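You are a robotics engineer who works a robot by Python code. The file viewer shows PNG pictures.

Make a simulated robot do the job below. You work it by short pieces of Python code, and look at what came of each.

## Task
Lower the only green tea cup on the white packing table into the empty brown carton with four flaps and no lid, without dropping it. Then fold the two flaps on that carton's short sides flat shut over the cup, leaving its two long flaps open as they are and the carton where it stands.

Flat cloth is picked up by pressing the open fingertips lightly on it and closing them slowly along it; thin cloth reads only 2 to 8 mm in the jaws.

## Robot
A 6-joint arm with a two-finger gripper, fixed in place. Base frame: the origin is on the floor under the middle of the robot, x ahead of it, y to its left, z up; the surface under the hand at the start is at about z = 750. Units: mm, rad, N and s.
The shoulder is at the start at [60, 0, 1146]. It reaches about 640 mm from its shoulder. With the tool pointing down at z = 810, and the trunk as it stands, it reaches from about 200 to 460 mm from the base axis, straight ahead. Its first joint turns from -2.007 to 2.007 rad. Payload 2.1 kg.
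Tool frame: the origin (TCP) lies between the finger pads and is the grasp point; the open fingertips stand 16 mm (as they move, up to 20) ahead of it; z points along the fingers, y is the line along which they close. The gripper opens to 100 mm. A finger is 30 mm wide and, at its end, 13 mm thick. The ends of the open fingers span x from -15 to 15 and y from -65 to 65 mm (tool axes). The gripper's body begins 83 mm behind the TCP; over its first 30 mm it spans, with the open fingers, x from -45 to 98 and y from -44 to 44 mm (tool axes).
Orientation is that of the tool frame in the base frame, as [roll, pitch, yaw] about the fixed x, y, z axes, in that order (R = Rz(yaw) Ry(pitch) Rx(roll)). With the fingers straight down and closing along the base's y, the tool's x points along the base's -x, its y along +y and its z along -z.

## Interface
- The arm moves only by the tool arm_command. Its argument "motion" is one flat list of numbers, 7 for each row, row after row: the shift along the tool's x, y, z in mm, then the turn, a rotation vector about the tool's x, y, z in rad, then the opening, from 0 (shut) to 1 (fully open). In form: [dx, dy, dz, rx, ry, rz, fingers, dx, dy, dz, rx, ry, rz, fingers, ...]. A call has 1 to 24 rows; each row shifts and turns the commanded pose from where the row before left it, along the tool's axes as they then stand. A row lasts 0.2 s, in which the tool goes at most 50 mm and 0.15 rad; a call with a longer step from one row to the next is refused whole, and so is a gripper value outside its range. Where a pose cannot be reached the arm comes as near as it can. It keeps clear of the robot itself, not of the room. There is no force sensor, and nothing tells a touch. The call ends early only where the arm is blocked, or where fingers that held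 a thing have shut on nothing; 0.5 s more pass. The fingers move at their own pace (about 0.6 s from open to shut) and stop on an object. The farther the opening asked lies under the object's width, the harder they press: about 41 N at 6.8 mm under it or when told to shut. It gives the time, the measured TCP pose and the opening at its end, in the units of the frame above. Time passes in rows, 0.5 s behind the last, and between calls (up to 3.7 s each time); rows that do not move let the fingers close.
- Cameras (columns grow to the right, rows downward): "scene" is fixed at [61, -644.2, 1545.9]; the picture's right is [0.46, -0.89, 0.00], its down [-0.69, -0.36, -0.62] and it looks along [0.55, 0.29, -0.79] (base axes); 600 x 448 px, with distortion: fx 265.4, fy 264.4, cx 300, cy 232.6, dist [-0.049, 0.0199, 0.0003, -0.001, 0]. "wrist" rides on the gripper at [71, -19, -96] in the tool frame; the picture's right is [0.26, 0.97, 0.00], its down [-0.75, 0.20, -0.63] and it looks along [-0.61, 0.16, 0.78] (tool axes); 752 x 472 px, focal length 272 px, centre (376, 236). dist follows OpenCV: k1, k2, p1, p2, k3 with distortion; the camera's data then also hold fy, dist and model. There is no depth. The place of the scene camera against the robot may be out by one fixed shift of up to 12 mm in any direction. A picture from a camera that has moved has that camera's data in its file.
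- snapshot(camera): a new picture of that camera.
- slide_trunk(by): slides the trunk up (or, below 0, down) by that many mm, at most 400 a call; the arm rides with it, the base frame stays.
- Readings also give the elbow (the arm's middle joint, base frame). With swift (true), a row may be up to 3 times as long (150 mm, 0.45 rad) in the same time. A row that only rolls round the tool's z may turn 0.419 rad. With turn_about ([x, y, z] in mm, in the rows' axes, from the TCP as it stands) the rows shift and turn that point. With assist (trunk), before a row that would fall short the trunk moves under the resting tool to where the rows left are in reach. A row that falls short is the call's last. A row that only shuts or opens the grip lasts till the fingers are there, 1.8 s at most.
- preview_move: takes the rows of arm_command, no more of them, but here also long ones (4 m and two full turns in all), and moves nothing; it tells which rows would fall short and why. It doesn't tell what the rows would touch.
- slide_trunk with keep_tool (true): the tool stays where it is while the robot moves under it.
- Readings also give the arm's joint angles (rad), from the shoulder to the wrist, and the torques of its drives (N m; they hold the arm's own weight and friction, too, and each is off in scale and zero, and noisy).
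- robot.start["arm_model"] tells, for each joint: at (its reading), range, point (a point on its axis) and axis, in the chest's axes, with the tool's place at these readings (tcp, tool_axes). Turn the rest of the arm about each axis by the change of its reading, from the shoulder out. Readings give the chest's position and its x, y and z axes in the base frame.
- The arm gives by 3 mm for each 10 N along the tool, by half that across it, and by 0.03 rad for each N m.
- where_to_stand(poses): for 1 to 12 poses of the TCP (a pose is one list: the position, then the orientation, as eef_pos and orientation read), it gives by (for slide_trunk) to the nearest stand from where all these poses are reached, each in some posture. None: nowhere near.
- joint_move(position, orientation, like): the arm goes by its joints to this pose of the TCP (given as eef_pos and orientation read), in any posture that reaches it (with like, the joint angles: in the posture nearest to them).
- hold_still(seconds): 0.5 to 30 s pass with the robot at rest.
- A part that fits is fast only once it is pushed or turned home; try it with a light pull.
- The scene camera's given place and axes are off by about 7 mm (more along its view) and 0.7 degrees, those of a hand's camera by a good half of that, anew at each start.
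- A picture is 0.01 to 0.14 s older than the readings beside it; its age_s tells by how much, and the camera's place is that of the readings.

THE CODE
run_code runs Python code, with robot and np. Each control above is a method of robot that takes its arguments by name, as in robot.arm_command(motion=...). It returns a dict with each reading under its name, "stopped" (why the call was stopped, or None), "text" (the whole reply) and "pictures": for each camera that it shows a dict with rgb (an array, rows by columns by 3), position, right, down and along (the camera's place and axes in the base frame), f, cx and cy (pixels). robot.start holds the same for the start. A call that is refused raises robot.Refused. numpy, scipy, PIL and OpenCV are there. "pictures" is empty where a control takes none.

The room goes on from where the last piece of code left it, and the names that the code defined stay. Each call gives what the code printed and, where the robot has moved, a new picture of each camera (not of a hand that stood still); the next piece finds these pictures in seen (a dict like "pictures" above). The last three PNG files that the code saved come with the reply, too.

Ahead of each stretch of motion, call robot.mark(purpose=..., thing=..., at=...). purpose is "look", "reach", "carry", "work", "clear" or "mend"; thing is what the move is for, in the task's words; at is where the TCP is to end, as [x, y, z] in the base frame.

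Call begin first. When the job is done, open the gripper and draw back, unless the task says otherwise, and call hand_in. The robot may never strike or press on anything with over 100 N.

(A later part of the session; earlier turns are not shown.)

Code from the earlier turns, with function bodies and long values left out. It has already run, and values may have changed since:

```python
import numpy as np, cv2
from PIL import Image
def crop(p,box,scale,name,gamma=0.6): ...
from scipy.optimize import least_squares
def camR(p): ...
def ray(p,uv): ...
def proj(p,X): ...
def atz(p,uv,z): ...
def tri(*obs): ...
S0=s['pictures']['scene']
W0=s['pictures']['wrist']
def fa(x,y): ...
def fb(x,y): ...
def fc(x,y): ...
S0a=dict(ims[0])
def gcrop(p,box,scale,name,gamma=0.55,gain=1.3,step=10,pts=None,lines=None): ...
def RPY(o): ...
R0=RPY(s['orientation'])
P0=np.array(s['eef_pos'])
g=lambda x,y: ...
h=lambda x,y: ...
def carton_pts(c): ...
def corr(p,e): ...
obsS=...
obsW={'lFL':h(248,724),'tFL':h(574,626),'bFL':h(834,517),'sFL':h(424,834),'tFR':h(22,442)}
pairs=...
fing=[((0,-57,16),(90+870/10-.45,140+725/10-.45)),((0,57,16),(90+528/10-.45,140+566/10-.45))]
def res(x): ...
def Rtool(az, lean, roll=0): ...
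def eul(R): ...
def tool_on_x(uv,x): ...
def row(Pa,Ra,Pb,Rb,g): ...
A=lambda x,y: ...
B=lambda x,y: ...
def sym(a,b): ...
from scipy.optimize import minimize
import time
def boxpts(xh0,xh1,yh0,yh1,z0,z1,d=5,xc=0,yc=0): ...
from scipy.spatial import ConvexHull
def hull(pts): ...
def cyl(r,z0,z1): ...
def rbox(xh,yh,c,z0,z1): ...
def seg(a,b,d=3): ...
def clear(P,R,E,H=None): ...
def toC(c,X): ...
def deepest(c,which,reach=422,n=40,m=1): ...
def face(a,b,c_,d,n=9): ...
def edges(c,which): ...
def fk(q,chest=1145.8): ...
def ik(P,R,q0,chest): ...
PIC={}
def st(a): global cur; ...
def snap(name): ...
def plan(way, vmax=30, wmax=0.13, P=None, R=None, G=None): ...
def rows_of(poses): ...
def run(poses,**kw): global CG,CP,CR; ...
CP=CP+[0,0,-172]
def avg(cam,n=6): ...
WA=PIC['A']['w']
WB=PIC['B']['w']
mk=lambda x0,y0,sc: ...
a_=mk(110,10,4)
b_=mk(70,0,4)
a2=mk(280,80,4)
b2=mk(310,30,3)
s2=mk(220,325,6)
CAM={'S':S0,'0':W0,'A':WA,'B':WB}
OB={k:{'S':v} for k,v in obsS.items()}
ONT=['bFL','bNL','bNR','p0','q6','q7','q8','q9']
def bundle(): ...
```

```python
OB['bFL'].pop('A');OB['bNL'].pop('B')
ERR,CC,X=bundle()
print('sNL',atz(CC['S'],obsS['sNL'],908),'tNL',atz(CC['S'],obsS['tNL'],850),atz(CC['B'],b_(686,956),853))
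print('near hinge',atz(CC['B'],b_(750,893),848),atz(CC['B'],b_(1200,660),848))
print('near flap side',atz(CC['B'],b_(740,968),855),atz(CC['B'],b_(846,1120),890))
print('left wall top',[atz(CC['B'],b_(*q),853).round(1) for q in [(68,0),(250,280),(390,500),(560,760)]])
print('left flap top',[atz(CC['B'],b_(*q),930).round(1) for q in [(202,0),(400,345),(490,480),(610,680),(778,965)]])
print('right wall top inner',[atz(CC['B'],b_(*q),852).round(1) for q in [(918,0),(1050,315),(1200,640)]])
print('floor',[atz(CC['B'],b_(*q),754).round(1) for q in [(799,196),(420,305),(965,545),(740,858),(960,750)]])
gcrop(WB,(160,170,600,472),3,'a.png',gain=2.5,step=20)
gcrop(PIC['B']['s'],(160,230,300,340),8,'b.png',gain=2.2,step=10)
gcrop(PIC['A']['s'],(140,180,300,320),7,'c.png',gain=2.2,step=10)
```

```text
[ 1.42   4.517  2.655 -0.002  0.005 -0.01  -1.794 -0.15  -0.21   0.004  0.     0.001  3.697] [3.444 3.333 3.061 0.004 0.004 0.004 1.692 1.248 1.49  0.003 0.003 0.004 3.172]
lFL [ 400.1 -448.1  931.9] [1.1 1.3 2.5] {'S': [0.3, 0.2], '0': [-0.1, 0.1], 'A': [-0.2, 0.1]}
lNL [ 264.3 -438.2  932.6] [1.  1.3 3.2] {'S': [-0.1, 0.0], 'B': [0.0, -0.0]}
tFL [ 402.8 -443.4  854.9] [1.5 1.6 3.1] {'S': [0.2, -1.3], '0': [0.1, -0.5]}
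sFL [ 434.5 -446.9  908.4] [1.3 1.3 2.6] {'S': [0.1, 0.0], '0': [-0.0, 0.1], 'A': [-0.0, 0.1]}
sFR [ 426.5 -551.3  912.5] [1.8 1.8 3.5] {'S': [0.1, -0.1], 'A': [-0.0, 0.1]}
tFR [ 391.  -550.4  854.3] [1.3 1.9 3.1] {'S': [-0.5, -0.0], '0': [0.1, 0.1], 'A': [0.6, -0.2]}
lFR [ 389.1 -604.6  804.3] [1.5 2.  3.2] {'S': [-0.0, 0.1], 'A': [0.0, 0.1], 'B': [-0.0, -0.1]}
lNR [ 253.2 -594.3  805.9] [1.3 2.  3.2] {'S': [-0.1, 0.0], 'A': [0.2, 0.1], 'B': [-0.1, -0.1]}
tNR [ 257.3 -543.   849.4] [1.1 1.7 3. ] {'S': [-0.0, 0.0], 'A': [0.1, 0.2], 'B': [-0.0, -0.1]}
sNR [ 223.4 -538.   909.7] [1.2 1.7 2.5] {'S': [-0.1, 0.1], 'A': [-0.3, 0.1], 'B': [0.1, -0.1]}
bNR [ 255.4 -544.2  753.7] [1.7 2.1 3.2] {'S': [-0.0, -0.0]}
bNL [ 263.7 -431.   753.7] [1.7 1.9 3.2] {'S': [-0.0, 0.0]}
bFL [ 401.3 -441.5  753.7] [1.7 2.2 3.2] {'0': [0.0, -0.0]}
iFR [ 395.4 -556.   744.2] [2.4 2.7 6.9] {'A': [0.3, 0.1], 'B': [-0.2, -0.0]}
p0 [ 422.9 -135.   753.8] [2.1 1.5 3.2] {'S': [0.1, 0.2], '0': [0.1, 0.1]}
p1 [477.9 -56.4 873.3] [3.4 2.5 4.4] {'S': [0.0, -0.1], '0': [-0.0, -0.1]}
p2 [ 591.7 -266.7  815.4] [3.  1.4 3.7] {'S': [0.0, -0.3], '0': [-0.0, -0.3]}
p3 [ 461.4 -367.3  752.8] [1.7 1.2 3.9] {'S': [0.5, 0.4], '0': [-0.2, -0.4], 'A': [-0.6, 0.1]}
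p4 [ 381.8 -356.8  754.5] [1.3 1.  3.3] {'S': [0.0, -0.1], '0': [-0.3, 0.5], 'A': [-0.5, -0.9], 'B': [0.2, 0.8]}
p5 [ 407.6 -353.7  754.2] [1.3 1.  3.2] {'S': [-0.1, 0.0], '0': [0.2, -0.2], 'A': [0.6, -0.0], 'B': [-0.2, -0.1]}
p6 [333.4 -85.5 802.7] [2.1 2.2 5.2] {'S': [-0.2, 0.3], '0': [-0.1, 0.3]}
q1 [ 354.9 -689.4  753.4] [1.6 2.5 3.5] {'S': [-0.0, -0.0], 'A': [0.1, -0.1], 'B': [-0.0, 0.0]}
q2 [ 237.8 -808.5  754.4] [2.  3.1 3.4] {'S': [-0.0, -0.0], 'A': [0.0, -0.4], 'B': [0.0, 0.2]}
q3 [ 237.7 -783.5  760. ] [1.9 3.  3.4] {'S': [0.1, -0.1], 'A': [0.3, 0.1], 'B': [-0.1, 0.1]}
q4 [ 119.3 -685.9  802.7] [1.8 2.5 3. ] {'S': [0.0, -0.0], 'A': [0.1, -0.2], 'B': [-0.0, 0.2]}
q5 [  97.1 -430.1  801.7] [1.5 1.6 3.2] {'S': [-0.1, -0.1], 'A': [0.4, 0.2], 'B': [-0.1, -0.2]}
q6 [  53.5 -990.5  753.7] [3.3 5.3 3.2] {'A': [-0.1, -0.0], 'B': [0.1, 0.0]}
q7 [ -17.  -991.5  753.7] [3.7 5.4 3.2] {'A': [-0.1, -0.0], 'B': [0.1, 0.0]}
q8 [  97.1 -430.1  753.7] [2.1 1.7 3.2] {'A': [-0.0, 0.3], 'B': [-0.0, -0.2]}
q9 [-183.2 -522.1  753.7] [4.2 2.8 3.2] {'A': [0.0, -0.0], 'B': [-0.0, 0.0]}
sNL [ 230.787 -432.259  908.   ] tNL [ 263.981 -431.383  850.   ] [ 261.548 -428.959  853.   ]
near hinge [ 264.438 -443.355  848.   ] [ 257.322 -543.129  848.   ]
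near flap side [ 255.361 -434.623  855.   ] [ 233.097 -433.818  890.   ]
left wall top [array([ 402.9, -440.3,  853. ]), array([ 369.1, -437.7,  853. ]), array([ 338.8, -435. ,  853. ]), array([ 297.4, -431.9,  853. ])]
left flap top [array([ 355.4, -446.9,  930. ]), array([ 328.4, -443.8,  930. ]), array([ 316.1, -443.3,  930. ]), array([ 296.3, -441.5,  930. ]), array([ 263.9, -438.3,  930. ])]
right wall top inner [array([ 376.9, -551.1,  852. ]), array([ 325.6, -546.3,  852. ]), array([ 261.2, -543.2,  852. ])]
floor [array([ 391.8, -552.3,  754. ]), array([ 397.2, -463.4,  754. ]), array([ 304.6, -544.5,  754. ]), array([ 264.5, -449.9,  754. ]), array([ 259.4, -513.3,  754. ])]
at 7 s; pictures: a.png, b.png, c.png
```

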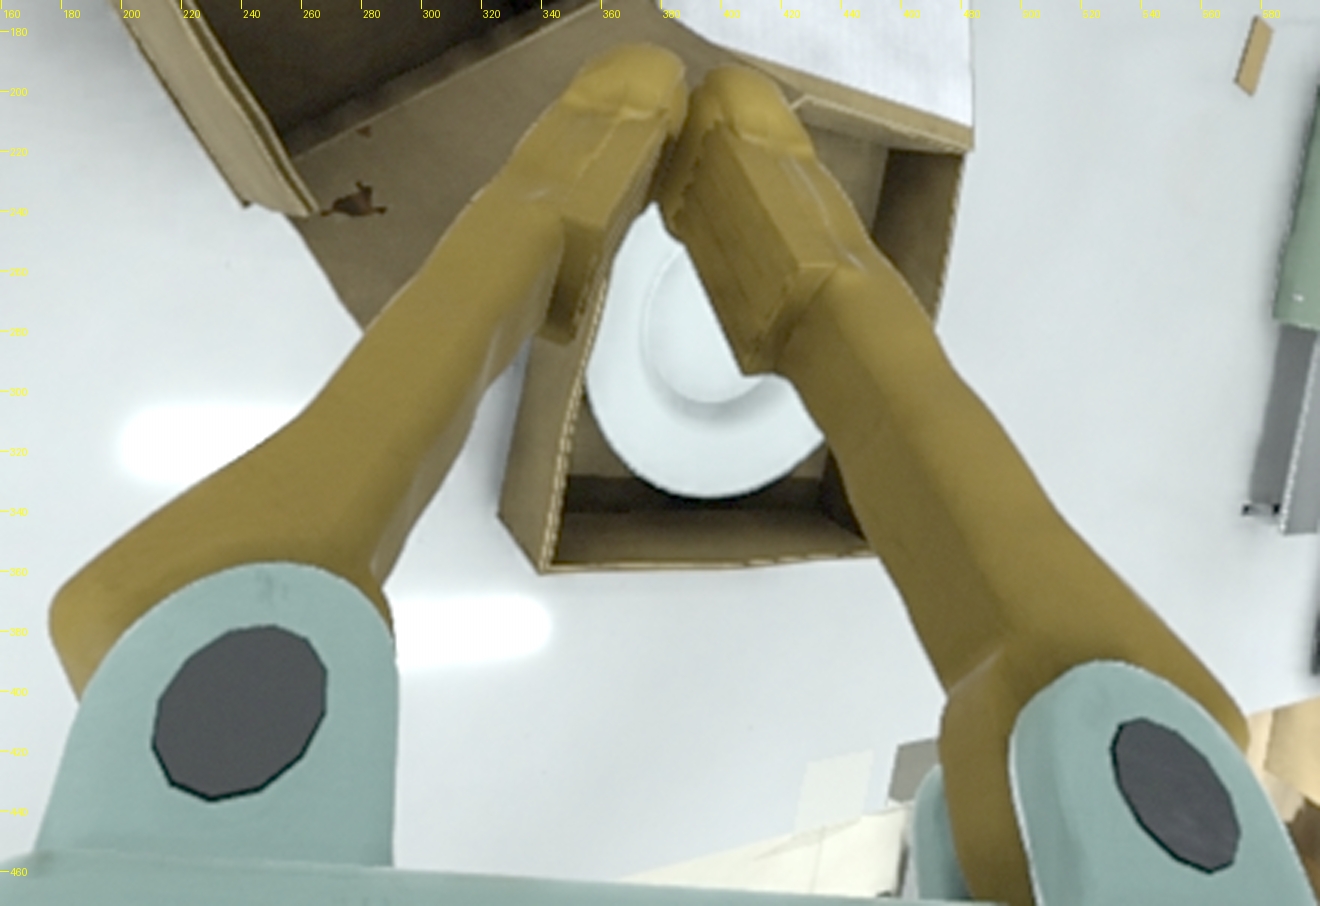

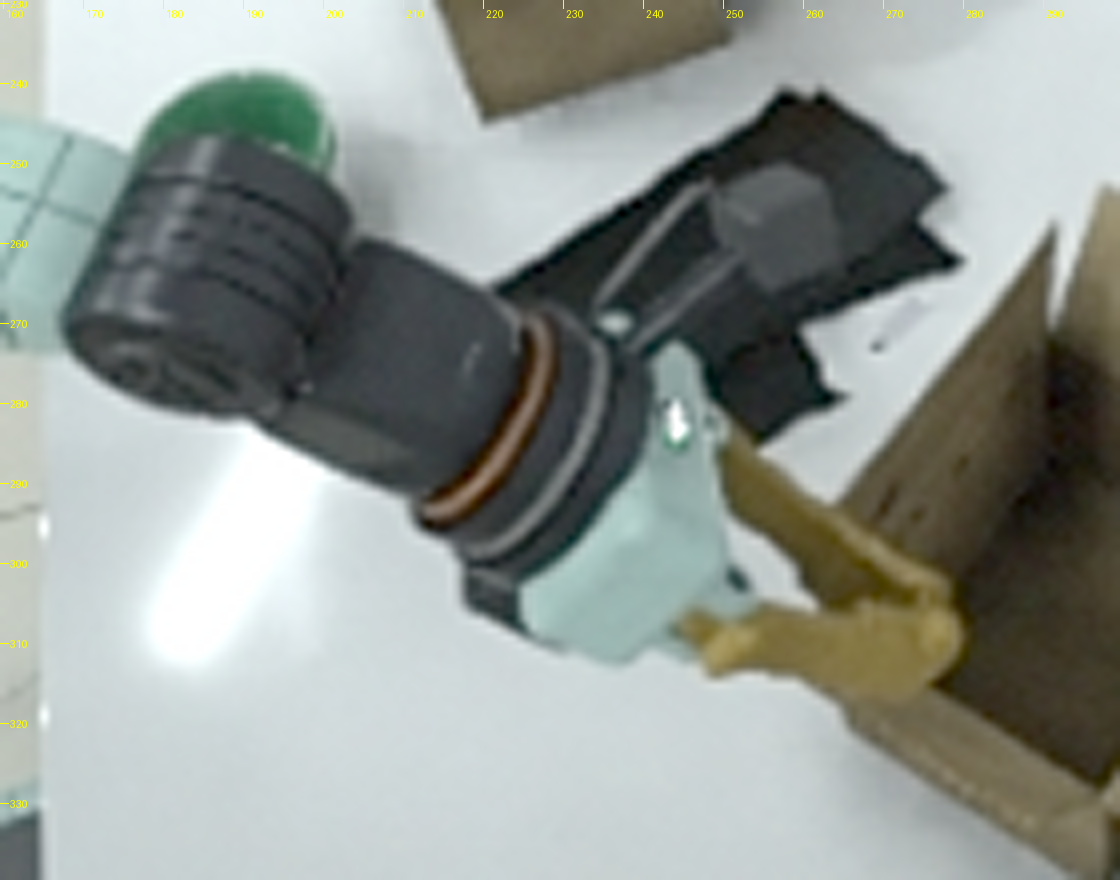

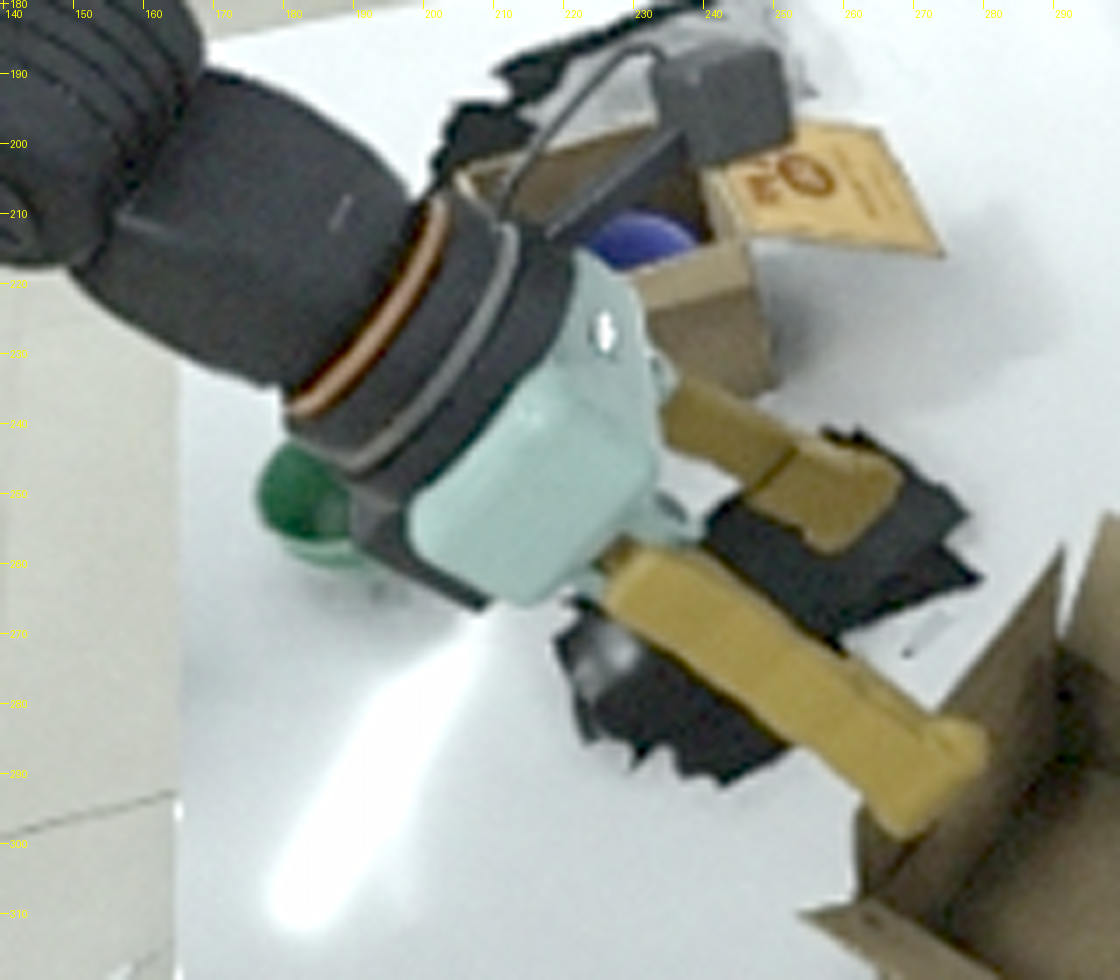

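```python
k_=mk(160,170,3)
def cam_in_tool(p,P,R):
    q=dict(p);q['position']=R.T@(p['position']-P)
    for k in('right','down','along'): q[k]=R.T@p[k]
    return q
CT=cam_in_tool(WA,PIC['A']['P'],PIC['A']['R']);print(CT['position'],camR(CT).T)
CT['position']=np.array([70.3,-19.2,-94.8])
FO={'pr+':(A(444,246),B(250,277),k_(598,233),k_(800,265)),'pr-':(A(443,376),B(145,406),k_(570,343),k_(745,373)),'pf':(A(452,115),B(232,115),k_(668,127),k_(720,120))}
def rotp(q,piv,th):
    d=q[1:]-piv;c_,s_=np.cos(th),np.sin(th);return np.array([q[0],piv[0]+c_*d[0]-s_*d[1],piv[1]+s_*d[0]+c_*d[1]])
M=np.array([1,-1,1])
def f(x):
    C=corr(CT,x[:6]);pv=x[6:9];th=x[9];Q=x[10:].reshape(-1,3);r=[]
    r+=list(proj(C,pv*M)[0]-A(360,803))+list(proj(C,pv)[0]-B(446,940))
    for q,ob in zip(Q,FO.values()):
        qc=rotp(q,pv[1:],th)
        for Y,uv in zip((q*M,q,qc*M,qc),ob): r+=list((proj(C,Y)[0]-uv)/0.8)
    r+=[(Q[0,0]+Q[1,0])/0.3,(Q[0,1]-Q[1,1])/.2,(Q[0,2]-Q[1,2])/.2]
    r+=list((x[:3]-ERR[6:9])/1.7)+list((x[3:6]-ERR[9:12])/0.004)
    return np.array(r)
o=least_squares(f,np.r_[np.zeros(6),13,32,-79,0.55,10,43,-21,-10,43,-21,12,50,3]);print(o.x,o.fun.round(1))
CTc=corr(CT,o.x[:6]);PIV=o.x[7:9];TH=o.x[9]
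def onx(uv,x):
    o_,d=ray(CTc,uv);return (o_+d*(x-o_[0])/d[0]).round(1)
print('closed L outline',[onx(k_(*q),x_) for q,x_ in [((640,44),13),((688,85),13),((585,68),13),((553,105),13),((485,187),9),((300,415),9),((50,620),9),((385,580),9),((598,233),10),((668,127),12)]])
print('open L',[onx(A(*q),x_) for q,x_ in [((400,48),13),((462,115),13),((326,128),13),((57,848),9)]])
print('body edge',[onx((u,v),x_) for u,v in[(170,453),(400,467)] for x_ in (18,22,26)])
# cup rim circle
cw=mk(360,80,9);cs=mk(165,225,16)
rimW=[cw(*q) for q in [(470,207),(600,243),(690,345),(718,460),(685,600),(570,710),(420,746),(280,695),(205,570),(200,440),(260,310),(360,232)]]
rimS=[cs(*q) for q in [(430,218),(530,250),(580,340),(545,450),(440,530),(320,548),(220,500),(184,415),(220,320),(320,245)]]
def f(x):
    return [ (np.linalg.norm(atz(CC[c],uv,x[2])[:2]-x[:2])-x[3])/sg for c,L,sg in (('0',rimW,.7),('S',rimS,1.5)) for uv in L]
o=least_squares(f,[333,-85,802,39]);print('cup',o.x,np.round(o.fun,1));CUP=o.x
```

```text
[ 70.14  -18.83  -94.859] [[ 0.258  0.966  0.   ]
 [-0.75   0.2   -0.63 ]
 [-0.609  0.162  0.777]]
[ -3.155  -0.09   -0.161   0.002   0.001   0.005  11.495  31.989 -76.391   0.581  10.021  43.043 -22.877 -10.015  42.947 -22.831  11.486  49.435   2.044] [-0.5 -0.3 -0.2  0.1 -0.2  1.1  0.2 -0.   1.6 -1.6 -0.2  1.  -0.2 -0.4  1.  -0.3 -0.8  0.5 -0.7  0.3 -0.1  0.9 -1.4  1.   1.3 -4.8  0.3  2.7  0.   0.5 -0.2
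 -0.8  0.   0.  -0.5  0.1  1.1]
closed L outline [array([13. , -8.4, 14. ]), array([13. , -1.3,  5.3]), array([ 13. , -16.1,   3.5]), array([ 13. , -19.6,  -7.3]), array([  9. , -25.6, -21. ]), array([  9. , -35.5, -54.3]), array([  9. , -45.2, -71.5]), array([  9. , -25.8, -66.6]), array([ 10. , -12.3, -26.3]), array([12. , -4.2, -5. ])]
open L [array([ 13. , -60.1,  14.6]), array([ 13. , -47.8,   0.6]), array([ 13. , -60.5,  -9. ]), array([  9. , -47. , -79.1])]
body edge [array([ 18. , -37.6, -84.6]), array([ 22. , -36.4, -85.4]), array([ 26. , -35.2, -86.2]), array([ 18. ,  -4.8, -84.6]), array([ 22. ,  -6.2, -85.4]), array([ 26. ,  -7.5, -86.2])]
cup [335.966 -85.145 807.504  41.25 ] [ 0.1 -0.5 -1.3 -0.8  0.7  0.1  0.3  0.8 -0.9 -0.6  0.2  0.4  0.3 -1.  -1.3  0.2  1.5  1.3  0.3  0.6  0.9  0.3]
at 7 s; pictures: none, as the robot has not moved
```

```python
def finger_parts(gap):
    th=np.interp(gap,[0,100],[0,-TH]);out={}
    prof={'t':[(15,8,10),(15,5,6),(15,12,5),(12,8,14.5),(12,2,11.5),(12,0,6),(12,14,12),(12,17,4),(12,19.5,-7),(12,4,-5)],
          'p':[(11,19.5,-7),(11,4,-5),(10.5,12,-26),(10,27,-24)],
          'm':[(9.5,17,-24),(9.5,27,-24),(9,36,-55),(9,26,-66)],
          'h':[(9,36,-55),(9,26,-66),(9,46,-70),(9,44,-78),(9,28,-80)]}
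    for k,L in prof.items():
        q=np.array([rotp(np.array([sx*x,y,z],float),PIV,th) for x,y,z in L for sx in(-1,1)])
        out[k+'+']=q;out[k+'-']=q*M
    return out
body={'ear':np.array([[sx*13,sy*y,z] for sx in(-1,1) for sy in(-1,1) for y,z in((36,-67),(42,-73),(43,-85))]),
 'body':np.array(rbox(27,44,9,-90,-116)+rbox(22,40,8,-84,-90)),'fl':np.array(cyl(42,-116,-150)),'wr':np.array(cyl(34,-150,-250)),
 'cam':np.array(boxpts(22,22,20,20,-86,-125,xc=77,yc=-22,d=100)),'con':np.array(boxpts(10,10,22,22,-85,-125,xc=-35,d=100))}
def hand(gap): 
    d=finger_parts(gap);d.update(body);return d
def outline(p,P,R,H):
    L=[]
    for q in H.values():
        uv=proj(p,P+q@R.T);v=ConvexHull(uv).vertices;L.append(list(uv[v])+[uv[v[0]]])
    return L
Sc=CC['S']
gcrop(S0a,(90,110,200,230),9,'a.png',gain=2,lines=outline(Sc,P0,R0,hand(100)))
p=PIC['A'];gcrop(p['s'],(140,180,300,320),7,'b.png',gain=2.2,lines=outline(Sc,p['P'],p['R'],hand(100)))
p=PIC['B'];gcrop(p['s'],(160,230,300,340),8,'c.png',gain=2.2,lines=outline(Sc,p['P'],p['R'],hand(0)))
```

```text
at 7 s; pictures: a.png, b.png, c.png
```

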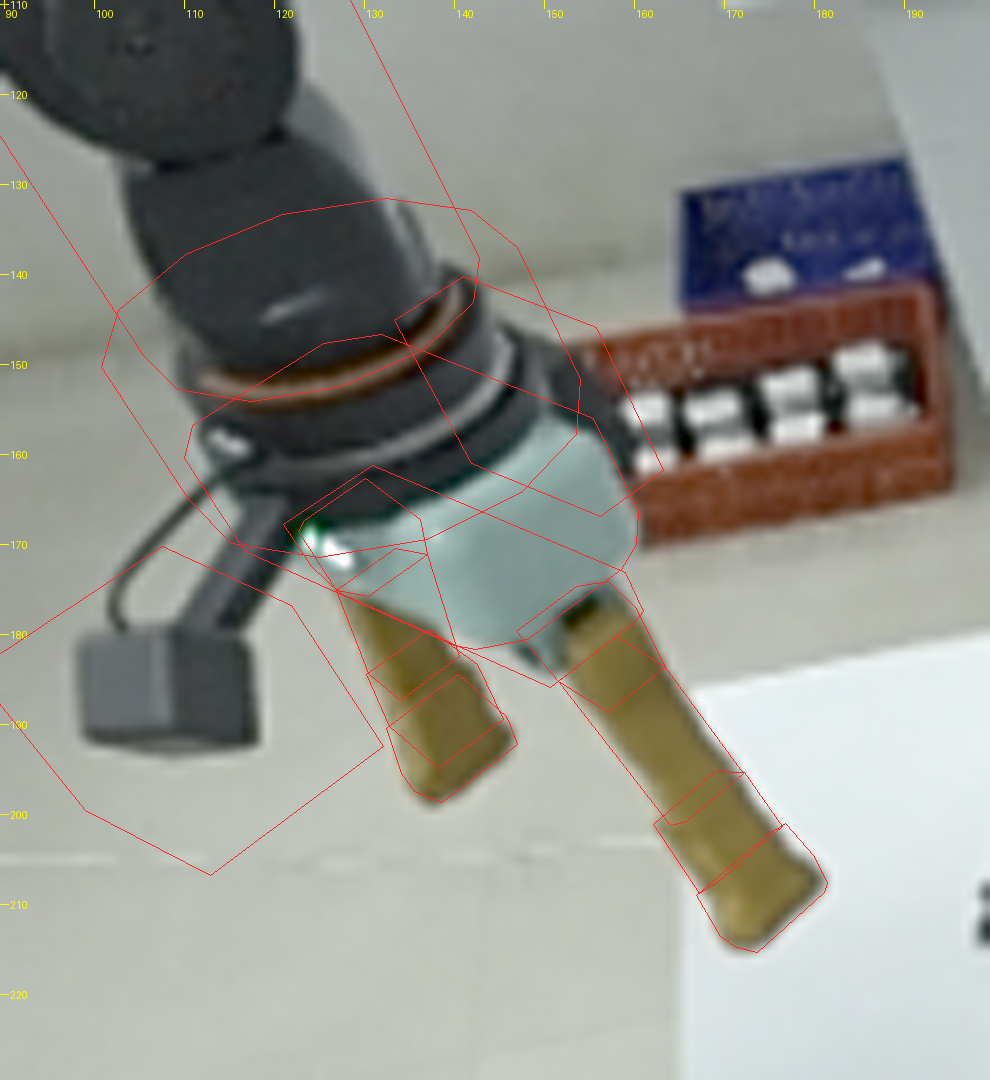

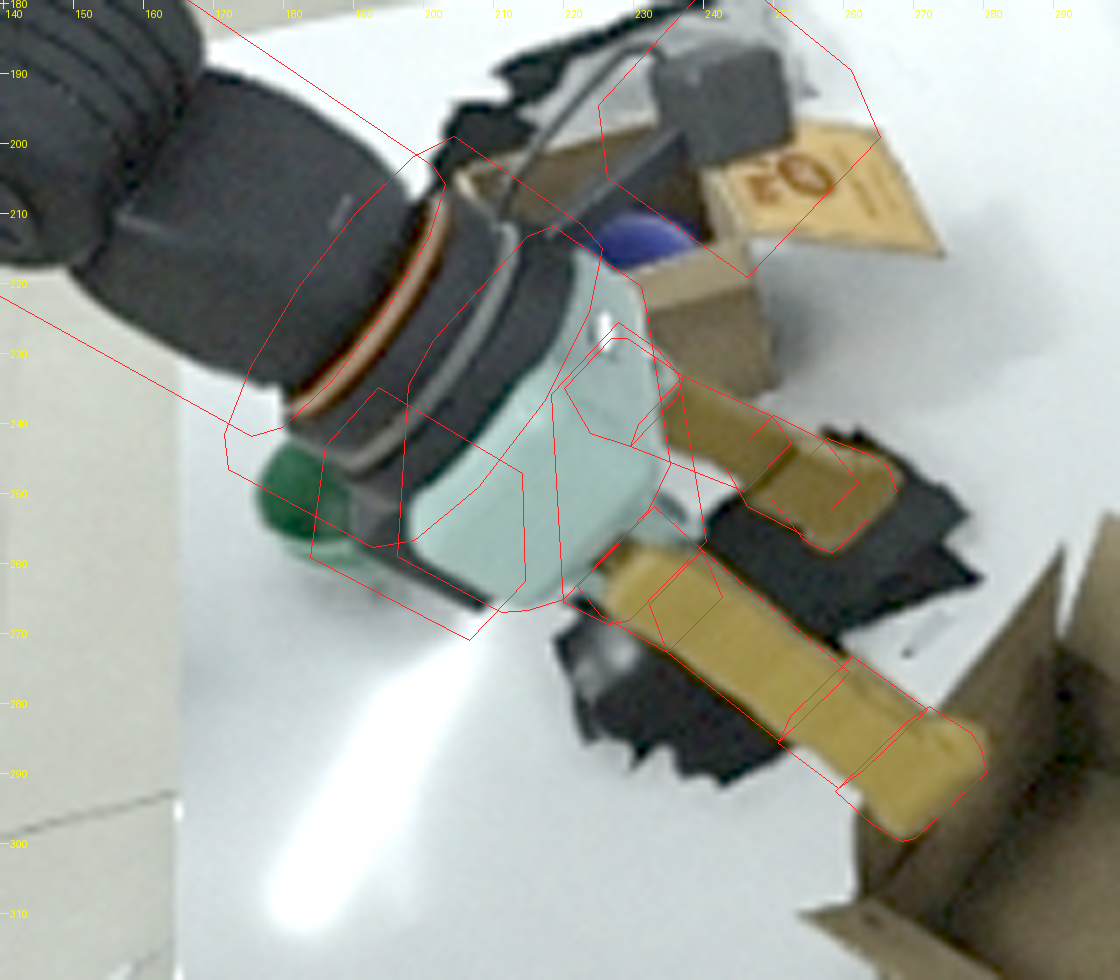

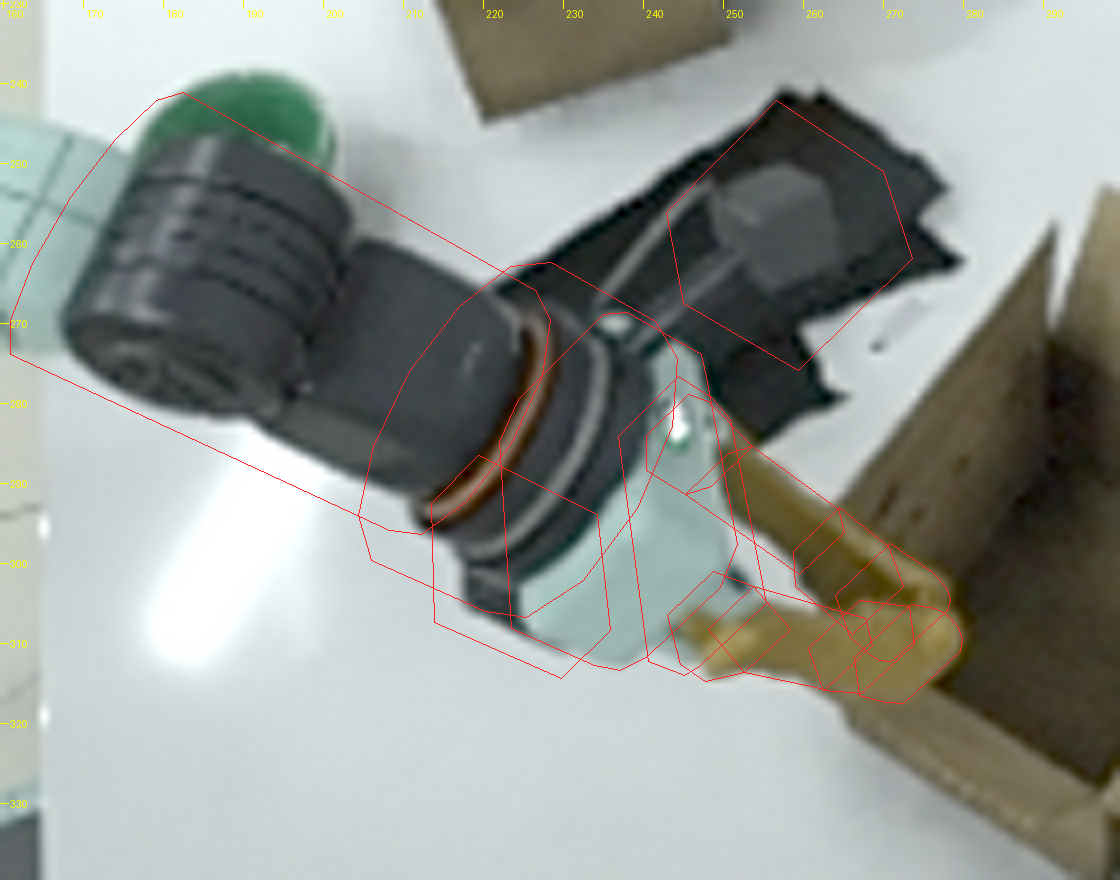

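```python
body.update({'fl':np.array(cyl(37,-116,-150)),'wr':np.array(cyl(31,-150,-250)),'cam':np.array(boxpts(17,17,15,15,-91,-125,xc=81,yc=-22,d=100)),'con':np.array(boxpts(10,10,15,15,-84,-122,xc=-35,d=100)),
  'stalk':np.array([[x,y+dy,z+dz] for x,y,z in((30,-8,-125),(75,-20,-110)) for dy in(-6,6) for dz in (-6,6)])})
PROF=np.array([(0,18),(4,18.5),(8,26),(16,33),(28,38),(40,40),(53.5,41.2)])
def rings(p,C,R=np.eye(3),prof=None):
    a=np.linspace(0,2*np.pi,49)
    return [list(proj(p,C+np.stack([r*np.cos(a),r*np.sin(a),0*a+h_],1)@R.T)) for h_,r in (PROF if prof is None else prof)]
C0=np.array([CUP[0],CUP[1],754])
gcrop(S0a,(168,230,214,274),20,'a.png',gain=1.8,gamma=1,lines=rings(Sc,C0))
im=S0a['rgb'][230:274,168:214];gr=im[...,1]-(im[...,0]+im[...,2])/2
Image.fromarray(np.clip(cv2.resize(gr,None,fx=20,fy=20,interpolation=cv2.INTER_CUBIC)*25,0,255).astype(np.uint8)).save('b.png')
gcrop(S0a,(168,230,214,274),20,'c.png',gain=2.6,gamma=1.2)
```

```text
at 7 s; pictures: a.png, b.png, c.png
```

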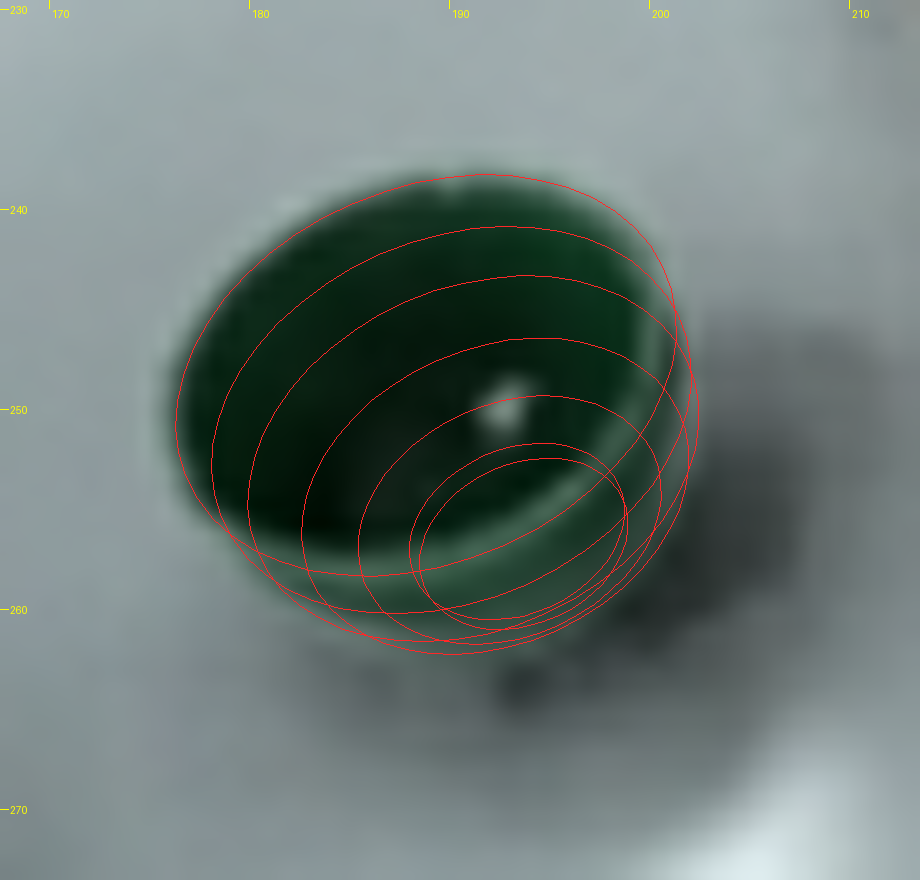

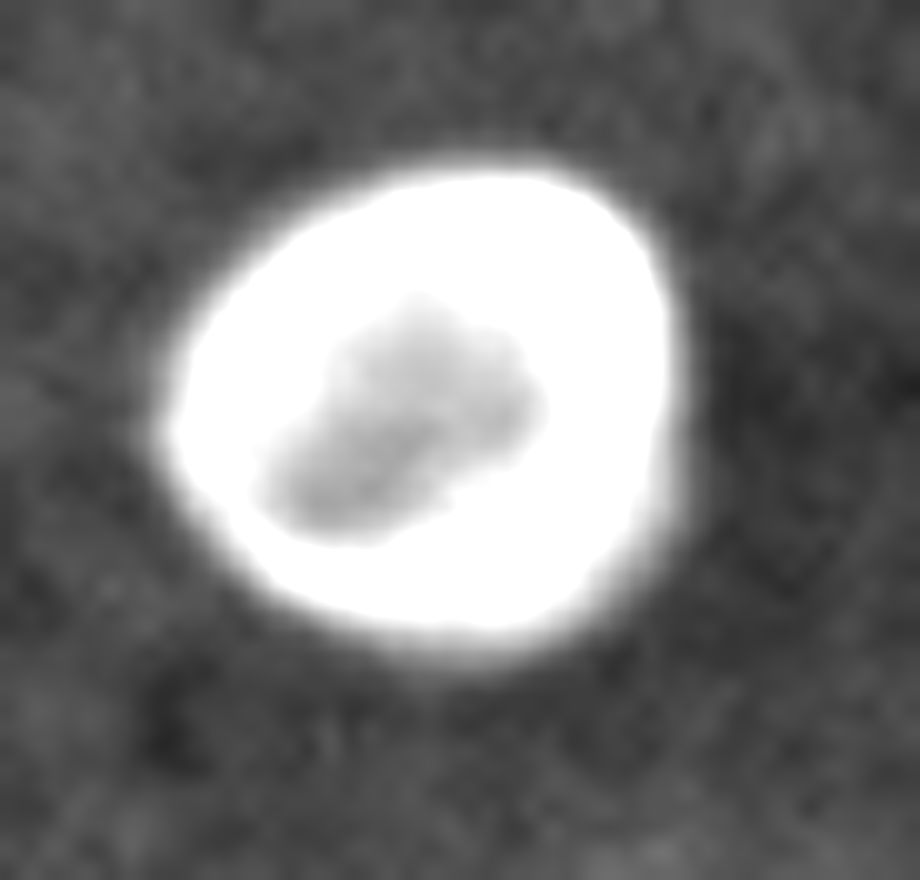

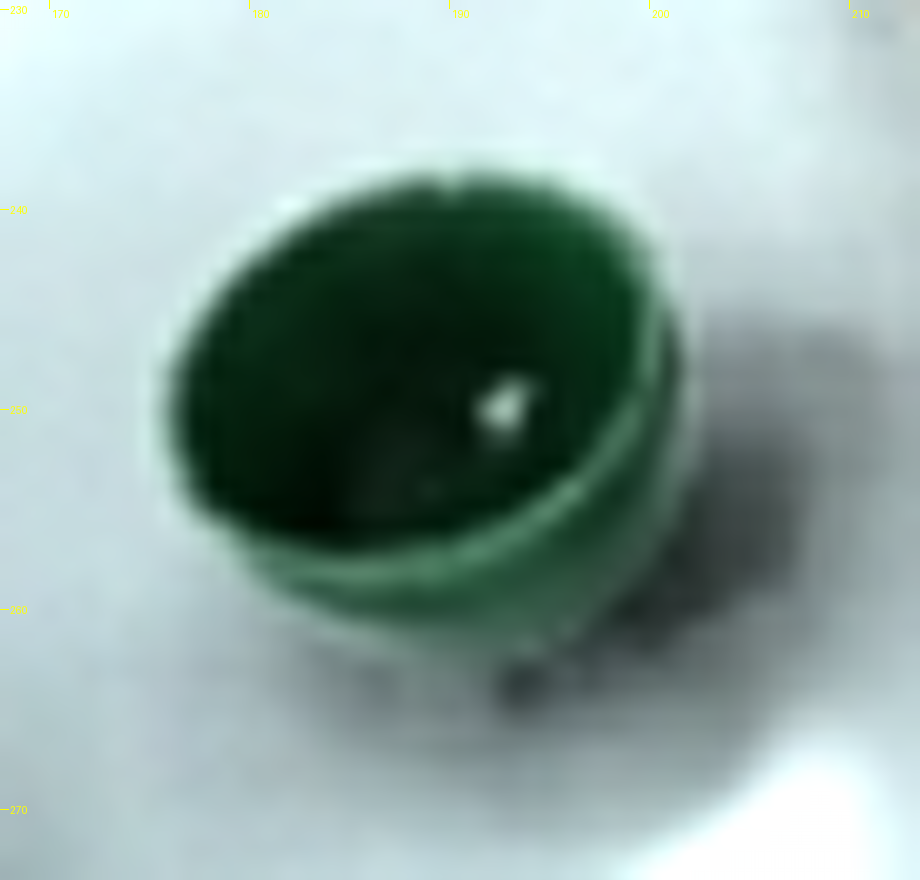

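```python
ZT=753.7
yawC=np.radians(-3.8);U=np.array([np.cos(yawC),np.sin(yawC),0]);V=np.array([-np.sin(yawC),np.cos(yawC),0]);Z=np.array([0,0,1.])
CEN=np.array([329.5,-492.,0])
def uvz(X_): 
    d=np.atleast_2d(X_)-CEN;return np.stack([d@U,d@V,d[:,2]],1)
def W_(u,v,z): return CEN+u*U+v*V+z*Z
for k in X:
    if k[0] in 'btsl': print(k,uvz(X[k]).round(1))
print(uvz([[264.4,-443.4,848],[230.8,-432.3,908],[261.5,-429,853],[338.8,-435,853],[325.6,-546.3,852],[391.8,-552.3,754],[397.2,-463.4,754],[259.4,-513.3,754]]).round(1))
```

```text
lFL [[ 67.5  48.5 931.9]]
lNL [[-68.6  49.3 932.6]]
tFL [[ 69.9  53.3 854.9]]
sFL [[101.8  52.  908.4]]
sFR [[100.7 -52.7 912.5]]
tFR [[ 65.2 -54.2 854.3]]
lFR [[  67.  -108.4  804.3]]
lNR [[ -69.4 -107.2  805.9]]
tNR [[-68.7 -55.7 849.4]]
sNR [[-102.8  -52.9  909.7]]
bNR [[-70.5 -57.  753.7]]
bNL [[-69.7  56.5 753.7]]
bFL [[ 68.3  55.1 753.7]]
[[ -68.2   44.2  848. ]
 [-102.4   53.   908. ]
 [ -72.    58.4  853. ]
 [   5.5   57.5  853. ]
 [  -0.3  -54.4  852. ]
 [  66.2  -56.   754. ]
 [  65.7   33.   754. ]
 [ -68.5  -25.9  754. ]]
at 7 s; pictures: none, as the robot has not moved
```

```python
def quad(a,b,c_,d,n=7,e=3):
    return np.concatenate([seg(a,b,e),seg(b,c_,e),seg(c_,d,e),seg(d,a,e),face(a,b,c_,d,n)])
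def flapN(a): return quad(W_(-69,53,849),W_(-69,-53,849),W_(-69-69*np.sin(a),-53,849+69*np.cos(a)),W_(-69-69*np.sin(a),53,849+69*np.cos(a)))
def flapF(a): return quad(W_(69,53,849),W_(69,-53,849),W_(69+69*np.sin(a),-53,849+69*np.cos(a)),W_(69+69*np.sin(a),53,849+69*np.cos(a)))
def flapL(a=-0.1): return quad(W_(-69,56,854),W_(69,56,854),W_(69,56+78*np.sin(a),854+78*np.cos(a)),W_(-69,56+78*np.sin(a),854+78*np.cos(a)))
WALLS=np.concatenate([quad(W_(sg*69,56,849),W_(sg*69,-56,849),W_(sg*69,-56,780),W_(sg*69,56,780)) for sg in(-1,1)]+[quad(W_(-69,sg*56,854),W_(69,sg*56,854),W_(69,sg*56,780),W_(-69,sg*56,780)) for sg in(-1,1)])
def hulls(gap): return {k:hull(v) for k,v in hand(gap).items()}
def merged(gap):
    h_=hand(gap);d={k:v for k,v in h_.items() if k[-1] not in '+-'}
    for k in 'tpmh': d[k]=np.r_[h_[k+'+'],h_[k+'-']]
    return {k:hull(v) for k,v in d.items()}
H5=merged(6);H0=merged(0)
HC=53.5;BETA=np.radians(7)
def grasp(psi,d=9):
    y=np.array([0,np.cos(BETA),-np.sin(BETA)]);w=np.array([0,np.sin(BETA),np.cos(BETA)]);Xx=np.array([1.,0,0])
    z=-np.cos(psi)*w-np.sin(psi)*Xx;x=np.cross(y,z);Rg=np.stack([x,y,z],1)
    l=min(24,d/max(np.sin(psi),1e-3));dm=d-l/2*np.sin(psi)
    m=np.array([0,39.5,HC])-dm*w
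    return m-Rg@np.array([-12+l/2,0,6]),Rg
aa=np.linspace(0,2*np.pi,36,endpoint=False)
CUPPTS=np.concatenate([np.stack([r*np.cos(aa),r*np.sin(aa),0*aa+h_],1) for h_,r in PROF])
def cup_of(P,R,psi,d=9):
    pg,Rg=grasp(psi,d);Rc=R@Rg.T;return P-Rc@pg,Rc
def solve(E,tilt,reach=422,m=2,n=5,d=9,fit_up=True):
    out=[];rng=np.random.default_rng(1)
    def parts_(x):
        P=x[:3];R=Rtool(*x[3:6]/100);C,Rc=cup_of(P,R,x[6]/100,d);return P,R,C,Rc,C+CUPPTS@Rc.T
    def upright(C,Rc):
        h_=Rc[:,2]*[1,1,0];h_/=np.linalg.norm(h_)+1e-9;return C+18*(Rc[2,2]-1)*h_
    def con(x):
        P,R,C,Rc,Q=parts_(x);q=uvz(Q);w=P-220*R[:,2];cu=uvz(upright(C,Rc))[0]
        return np.r_[clear(P,R,E,H5)-m,reach-np.hypot(w[0]-60,w[1]),66-abs(q[:,0]).max(),53-abs(q[:,1]).max(),100*(np.radians(tilt)-np.arccos(Rc[2,2])),(np.array([27,14])-abs(cu[:2])) if fit_up else []]
    obj=lambda x:parts_(x)[4][:,2].min()-ZT-2
    for i in range(n):
        x0=np.array([298,-510,845,-65,95,280,95.])+rng.normal(size=7)*[5,8,5,10,6,10,6]*(i>0)
        r=minimize(obj,x0,constraints={'type':'ineq','fun':con},method='SLSQP',bounds=[(250,400),(-560,-430),(785,950),(-160,0),(20,130),(150,450),(10,150)],options={'maxiter':60,'eps':1e-2,'ftol':1e-3})
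        if con(r.x).min()>-0.5: out.append(r)
    out.sort(key=lambda r:r.fun);b=out[0];P,R,C,Rc,Q=parts_(b.x)
    print('tilt',tilt,'gap',round(b.fun,1),P.round(0),np.degrees(b.x[3:]/100).round(0),'cup',uvz(C)[0].round(0),'axis',Rc[:,2].round(2),[k for k,v in zip(H5,clear(P,R,E,H5)) if v<m+.5])
    return b.x
t=time.time()
E=np.concatenate([WALLS,flapL(),flapN(np.radians(100)),flapF(0.5)])
for tl in (10,20,25,30): solve(E,tl,n=3)
solve(E,25,n=3,fit_up=False)
print(time.time()-t)
```

```text
tilt 10 gap 17.4 [ 303. -523.  840.] [-36.  59. 177.  60.] cup [ -8.  -8. 776.] axis [0.1  0.14 0.98] ['body', 'con', 't', 'm']
tilt 20 gap 5.0 [ 299. -520.  835.] [-35.  57. 165.  59.] cup [-22. -13. 767.] axis [0.19 0.29 0.94] ['body', 'con', 'm']
tilt 25 gap 3.9 [ 299. -521.  834.] [-36.  57. 164.  64.] cup [-26. -13. 766.] axis [0.27 0.25 0.93] ['ear', 'body', 'con', 'm']
tilt 30 gap 3.9 [ 299. -521.  834.] [-36.  57. 164.  64.] cup [-26. -13. 766.] axis [0.27 0.25 0.93] ['ear', 'body', 'con', 'm']
tilt 25 gap 1.9 [ 297. -523.  833.] [-38.  56. 161.  55.] cup [-24. -20. 765.] axis [0.19 0.34 0.92] ['ear', 'body', 'cam', 'con', 't', 'm']
5.155507326126099
at 7 s; pictures: none, as the robot has not moved
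```

```python
for aN in (29,60,75,90,120):
    print('near',aN,end=' ')
    try: solve(np.concatenate([WALLS,flapL(),flapN(np.radians(aN))]),22,n=3)
    except Exception as e: print('none')
for aL in (0,10,20,40):
    for aN in (60,110):
        print('left',aL,'near',aN,end=' ')
        try: solve(np.concatenate([WALLS,flapL(np.radians(aL)),flapN(np.radians(aN))]),15,n=3)
        except Exception as e: print('none')
E=np.concatenate([WALLS,flapL(),flapN(np.radians(115))])
for kw in (dict(reach=416),dict(m=0),dict(d=12),dict(d=7)): print(kw,end=' ');solve(E,22,n=2,**kw)
```

```text
near 29 tilt 22 gap 59.9 [ 276. -511.  879.] [-64.  37. 186.  56.] cup [-26.  10. 822.] axis [ 0.17 -0.28  0.94] ['body', 'con', 'm']
near 60 tilt 22 gap 39.9 [ 285. -514.  865.] [-37.  50. 169.  34.] cup [-18. -10. 802.] axis [-0.1   0.36  0.93] ['body', 'con']
near 75 tilt 22 gap 17.8 [ 290. -513.  848.] [-35.  52. 162.  45.] cup [-27. -10. 780.] axis [0.06 0.37 0.93] ['ear', 'body', 'con']
near 90 tilt 22 gap 5.9 [ 293. -516.  837.] [-35.  54. 162.  52.] cup [-27. -13. 768.] axis [0.13 0.35 0.93] ['body', 'cam', 'con', 'p', 'm']
near 120 tilt 22 gap 3.9 [ 299. -521.  834.] [-36.  57. 164.  64.] cup [-26. -13. 766.] axis [0.27 0.25 0.93] ['ear', 'body', 'm']
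left 0 near 60 tilt 15 gap 28.8 [ 287. -521.  855.] [-45.  47. 169.  46.] cup [-26. -13. 789.] axis [0.14 0.22 0.97] ['body', 'con', 't']
left 0 near 110 tilt 15 gap 7.5 [ 306. -524.  834.] [-37.  58. 171.  59.] cup [ -9. -13. 768.] axis [0.15 0.21 0.97] ['body', 'con', 't', 'm']
left 10 near 60 tilt 15 gap 17.1 [ 292. -521.  843.] [-50.  45. 169.  47.] cup [-22. -12. 777.] axis [0.19 0.17 0.97] ['body', 'con', 't']
left 10 near 110 tilt 15 gap 2.7 [ 309. -519.  829.] [-38.  55. 170.  55.] cup [ -7.  -8. 763.] axis [0.15 0.21 0.97] ['body', 'con', 'm']
left 20 near 60 tilt 15 gap 9.0 [ 301. -523.  835.] [-58.  45. 169.  48.] cup [-11. -14. 769.] axis [0.23 0.12 0.97] ['body', 'fl', 'con']
left 20 near 110 tilt 15 gap 2.1 [ 310. -512.  829.] [-35.  55. 170.  55.] cup [ -7.   0. 762.] axis [0.13 0.22 0.97] ['body', 'm']
left 40 near 60 tilt 15 gap -2.3 [ 303. -506.  823.] [-58.  40. 168.  41.] cup [-10.   3. 758.] axis [0.21 0.15 0.97] ['body', 'con', 'm']
left 40 near 110 tilt 15 gap -5.9 [ 309. -516.  820.] [-50.  46. 169.  46.] cup [ -4.  -6. 754.] axis [0.18 0.18 0.97] ['body', 'con', 'm']
{'reach': 416} tilt 22 gap 8.7 [ 293. -516.  839.] [-36.  57. 163.  53.] cup [-25. -13. 771.] axis [0.13 0.34 0.93] ['body', 'cam', 'p']
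{'m': 0} tilt 22 gap -0.3 [ 301. -522.  830.] [-38.  56. 164.  64.] cup [-26. -13. 762.] axis [0.3  0.23 0.93] ['body', 'm']
{'d': 12} tilt 22 gap 6.5 [ 299. -521.  834.] [-36.  57. 164.  63.] cup [-26. -13. 769.] axis [0.27 0.26 0.93] ['body', 'cam', 'm']
{'d': 7} tilt 22 gap 2.3 [ 302. -524.  834.] [-36.  59. 165.  68.] cup [-26. -13. 765.] axis [0.31 0.21 0.93] ['ear', 'body', 't', 'm']
at 7 s; pictures: none, as the robot has not moved
```

```python
from scipy.optimize import brentq
def dense(f,a):
    sg=-1 if f=='N' else 1
    return np.array([W_(sg*(69+r*np.sin(a)),v,849+r*np.cos(a)) for r in np.linspace(0,69,24) for v in np.linspace(-53,53,37)])
def touchN(a,R,rho=55,v=0):
    d=-np.sin(a)*U+np.cos(a)*Z;n=np.cos(a)*U+np.sin(a)*Z;E=dense('N',a)
    base=W_(-69,v,849)+rho*d-8*R[:,2]
    t=50
    while clear(base+t*n,R,E,H0).min()>1: t-=0.5
    return base+t*n
Rn=Rtool(*np.radians([-70,38,155]))
EL=np.concatenate([WALLS,flapL()])
for ad in (22,29,45,60,75,90,105,115):
    P=touchN(np.radians(ad),Rn);w=P-220*Rn[:,2]
    cl=clear(P,Rn,dense('N',np.radians(ad)),H0)
    print(ad,P.round(1),list(H0)[cl.argmin()],clear(P,Rn,EL,H0).min().round(1),np.linalg.norm(w-[60,0,972.7]).round(0))
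```

```text
22 [ 256.9 -482.7  913.8] t -1.1 403.0
29 [ 248.9 -482.1  912.6] t 2.0 399.0
45 [ 232.2 -481.   906.2] t 11.4 390.0
60 [ 218.9 -480.1  895.8] t 17.1 383.0
75 [ 209.7 -479.5  883.5] t 23.1 377.0
90 [ 204.1 -479.2  869.3] t 26.9 372.0
105 [ 202.2 -479.   855.1] t 20.7 369.0
115 [ 203.5 -479.1  844.3] t 11.9 368.0
at 7 s; pictures: none, as the robot has not moved
```

```python
CP=CP+[0,0,0]
way=[(touchN(np.radians(ad),Rn,v=-13),Rn,0,v_) for ad,v_ in ((27,15),(34,7),(41,7),(49,7))]
ps=plan(way);print([clear(P,R,EL,H0).min().round(0) for P,R,_ in ps])
robot.mark(purpose='work',thing="the carton's near short flap (fold it back out of the hand's way)",at=touchN(np.radians(105),Rn,v=-13).round().tolist())
run(ps);snap('C')
gcrop(PIC['C']['w'],(0,0,520,400),2,'a.png',gain=3,step=20)
gcrop(PIC['C']['s'],(200,240,355,360),7,'b.png',gain=2.2,step=10)
```

```text
[np.float64(18.0), np.float64(11.0), np.float64(7.0), np.float64(9.0), np.float64(12.0), np.float64(14.0), np.float64(16.0), np.float64(18.0), np.float64(19.0)]
t 9.2 stop None P [228.6, -494.7, 904.1] o [2.821, -0.596, -0.689] g 0.1 q [1.25, 0.843, 0.0, 0.974, 0.03, 0.656, 2.663] chest 976.4 tau [0.36, -5.18, 0.18, -4.44, 0.06, -0.67, 0.01]
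  err [ 1.1 -1.   0.3] [-0.004 -0.002 -0.003]
at 9 s; pictures: scene, wrist, a.png, b.png
```

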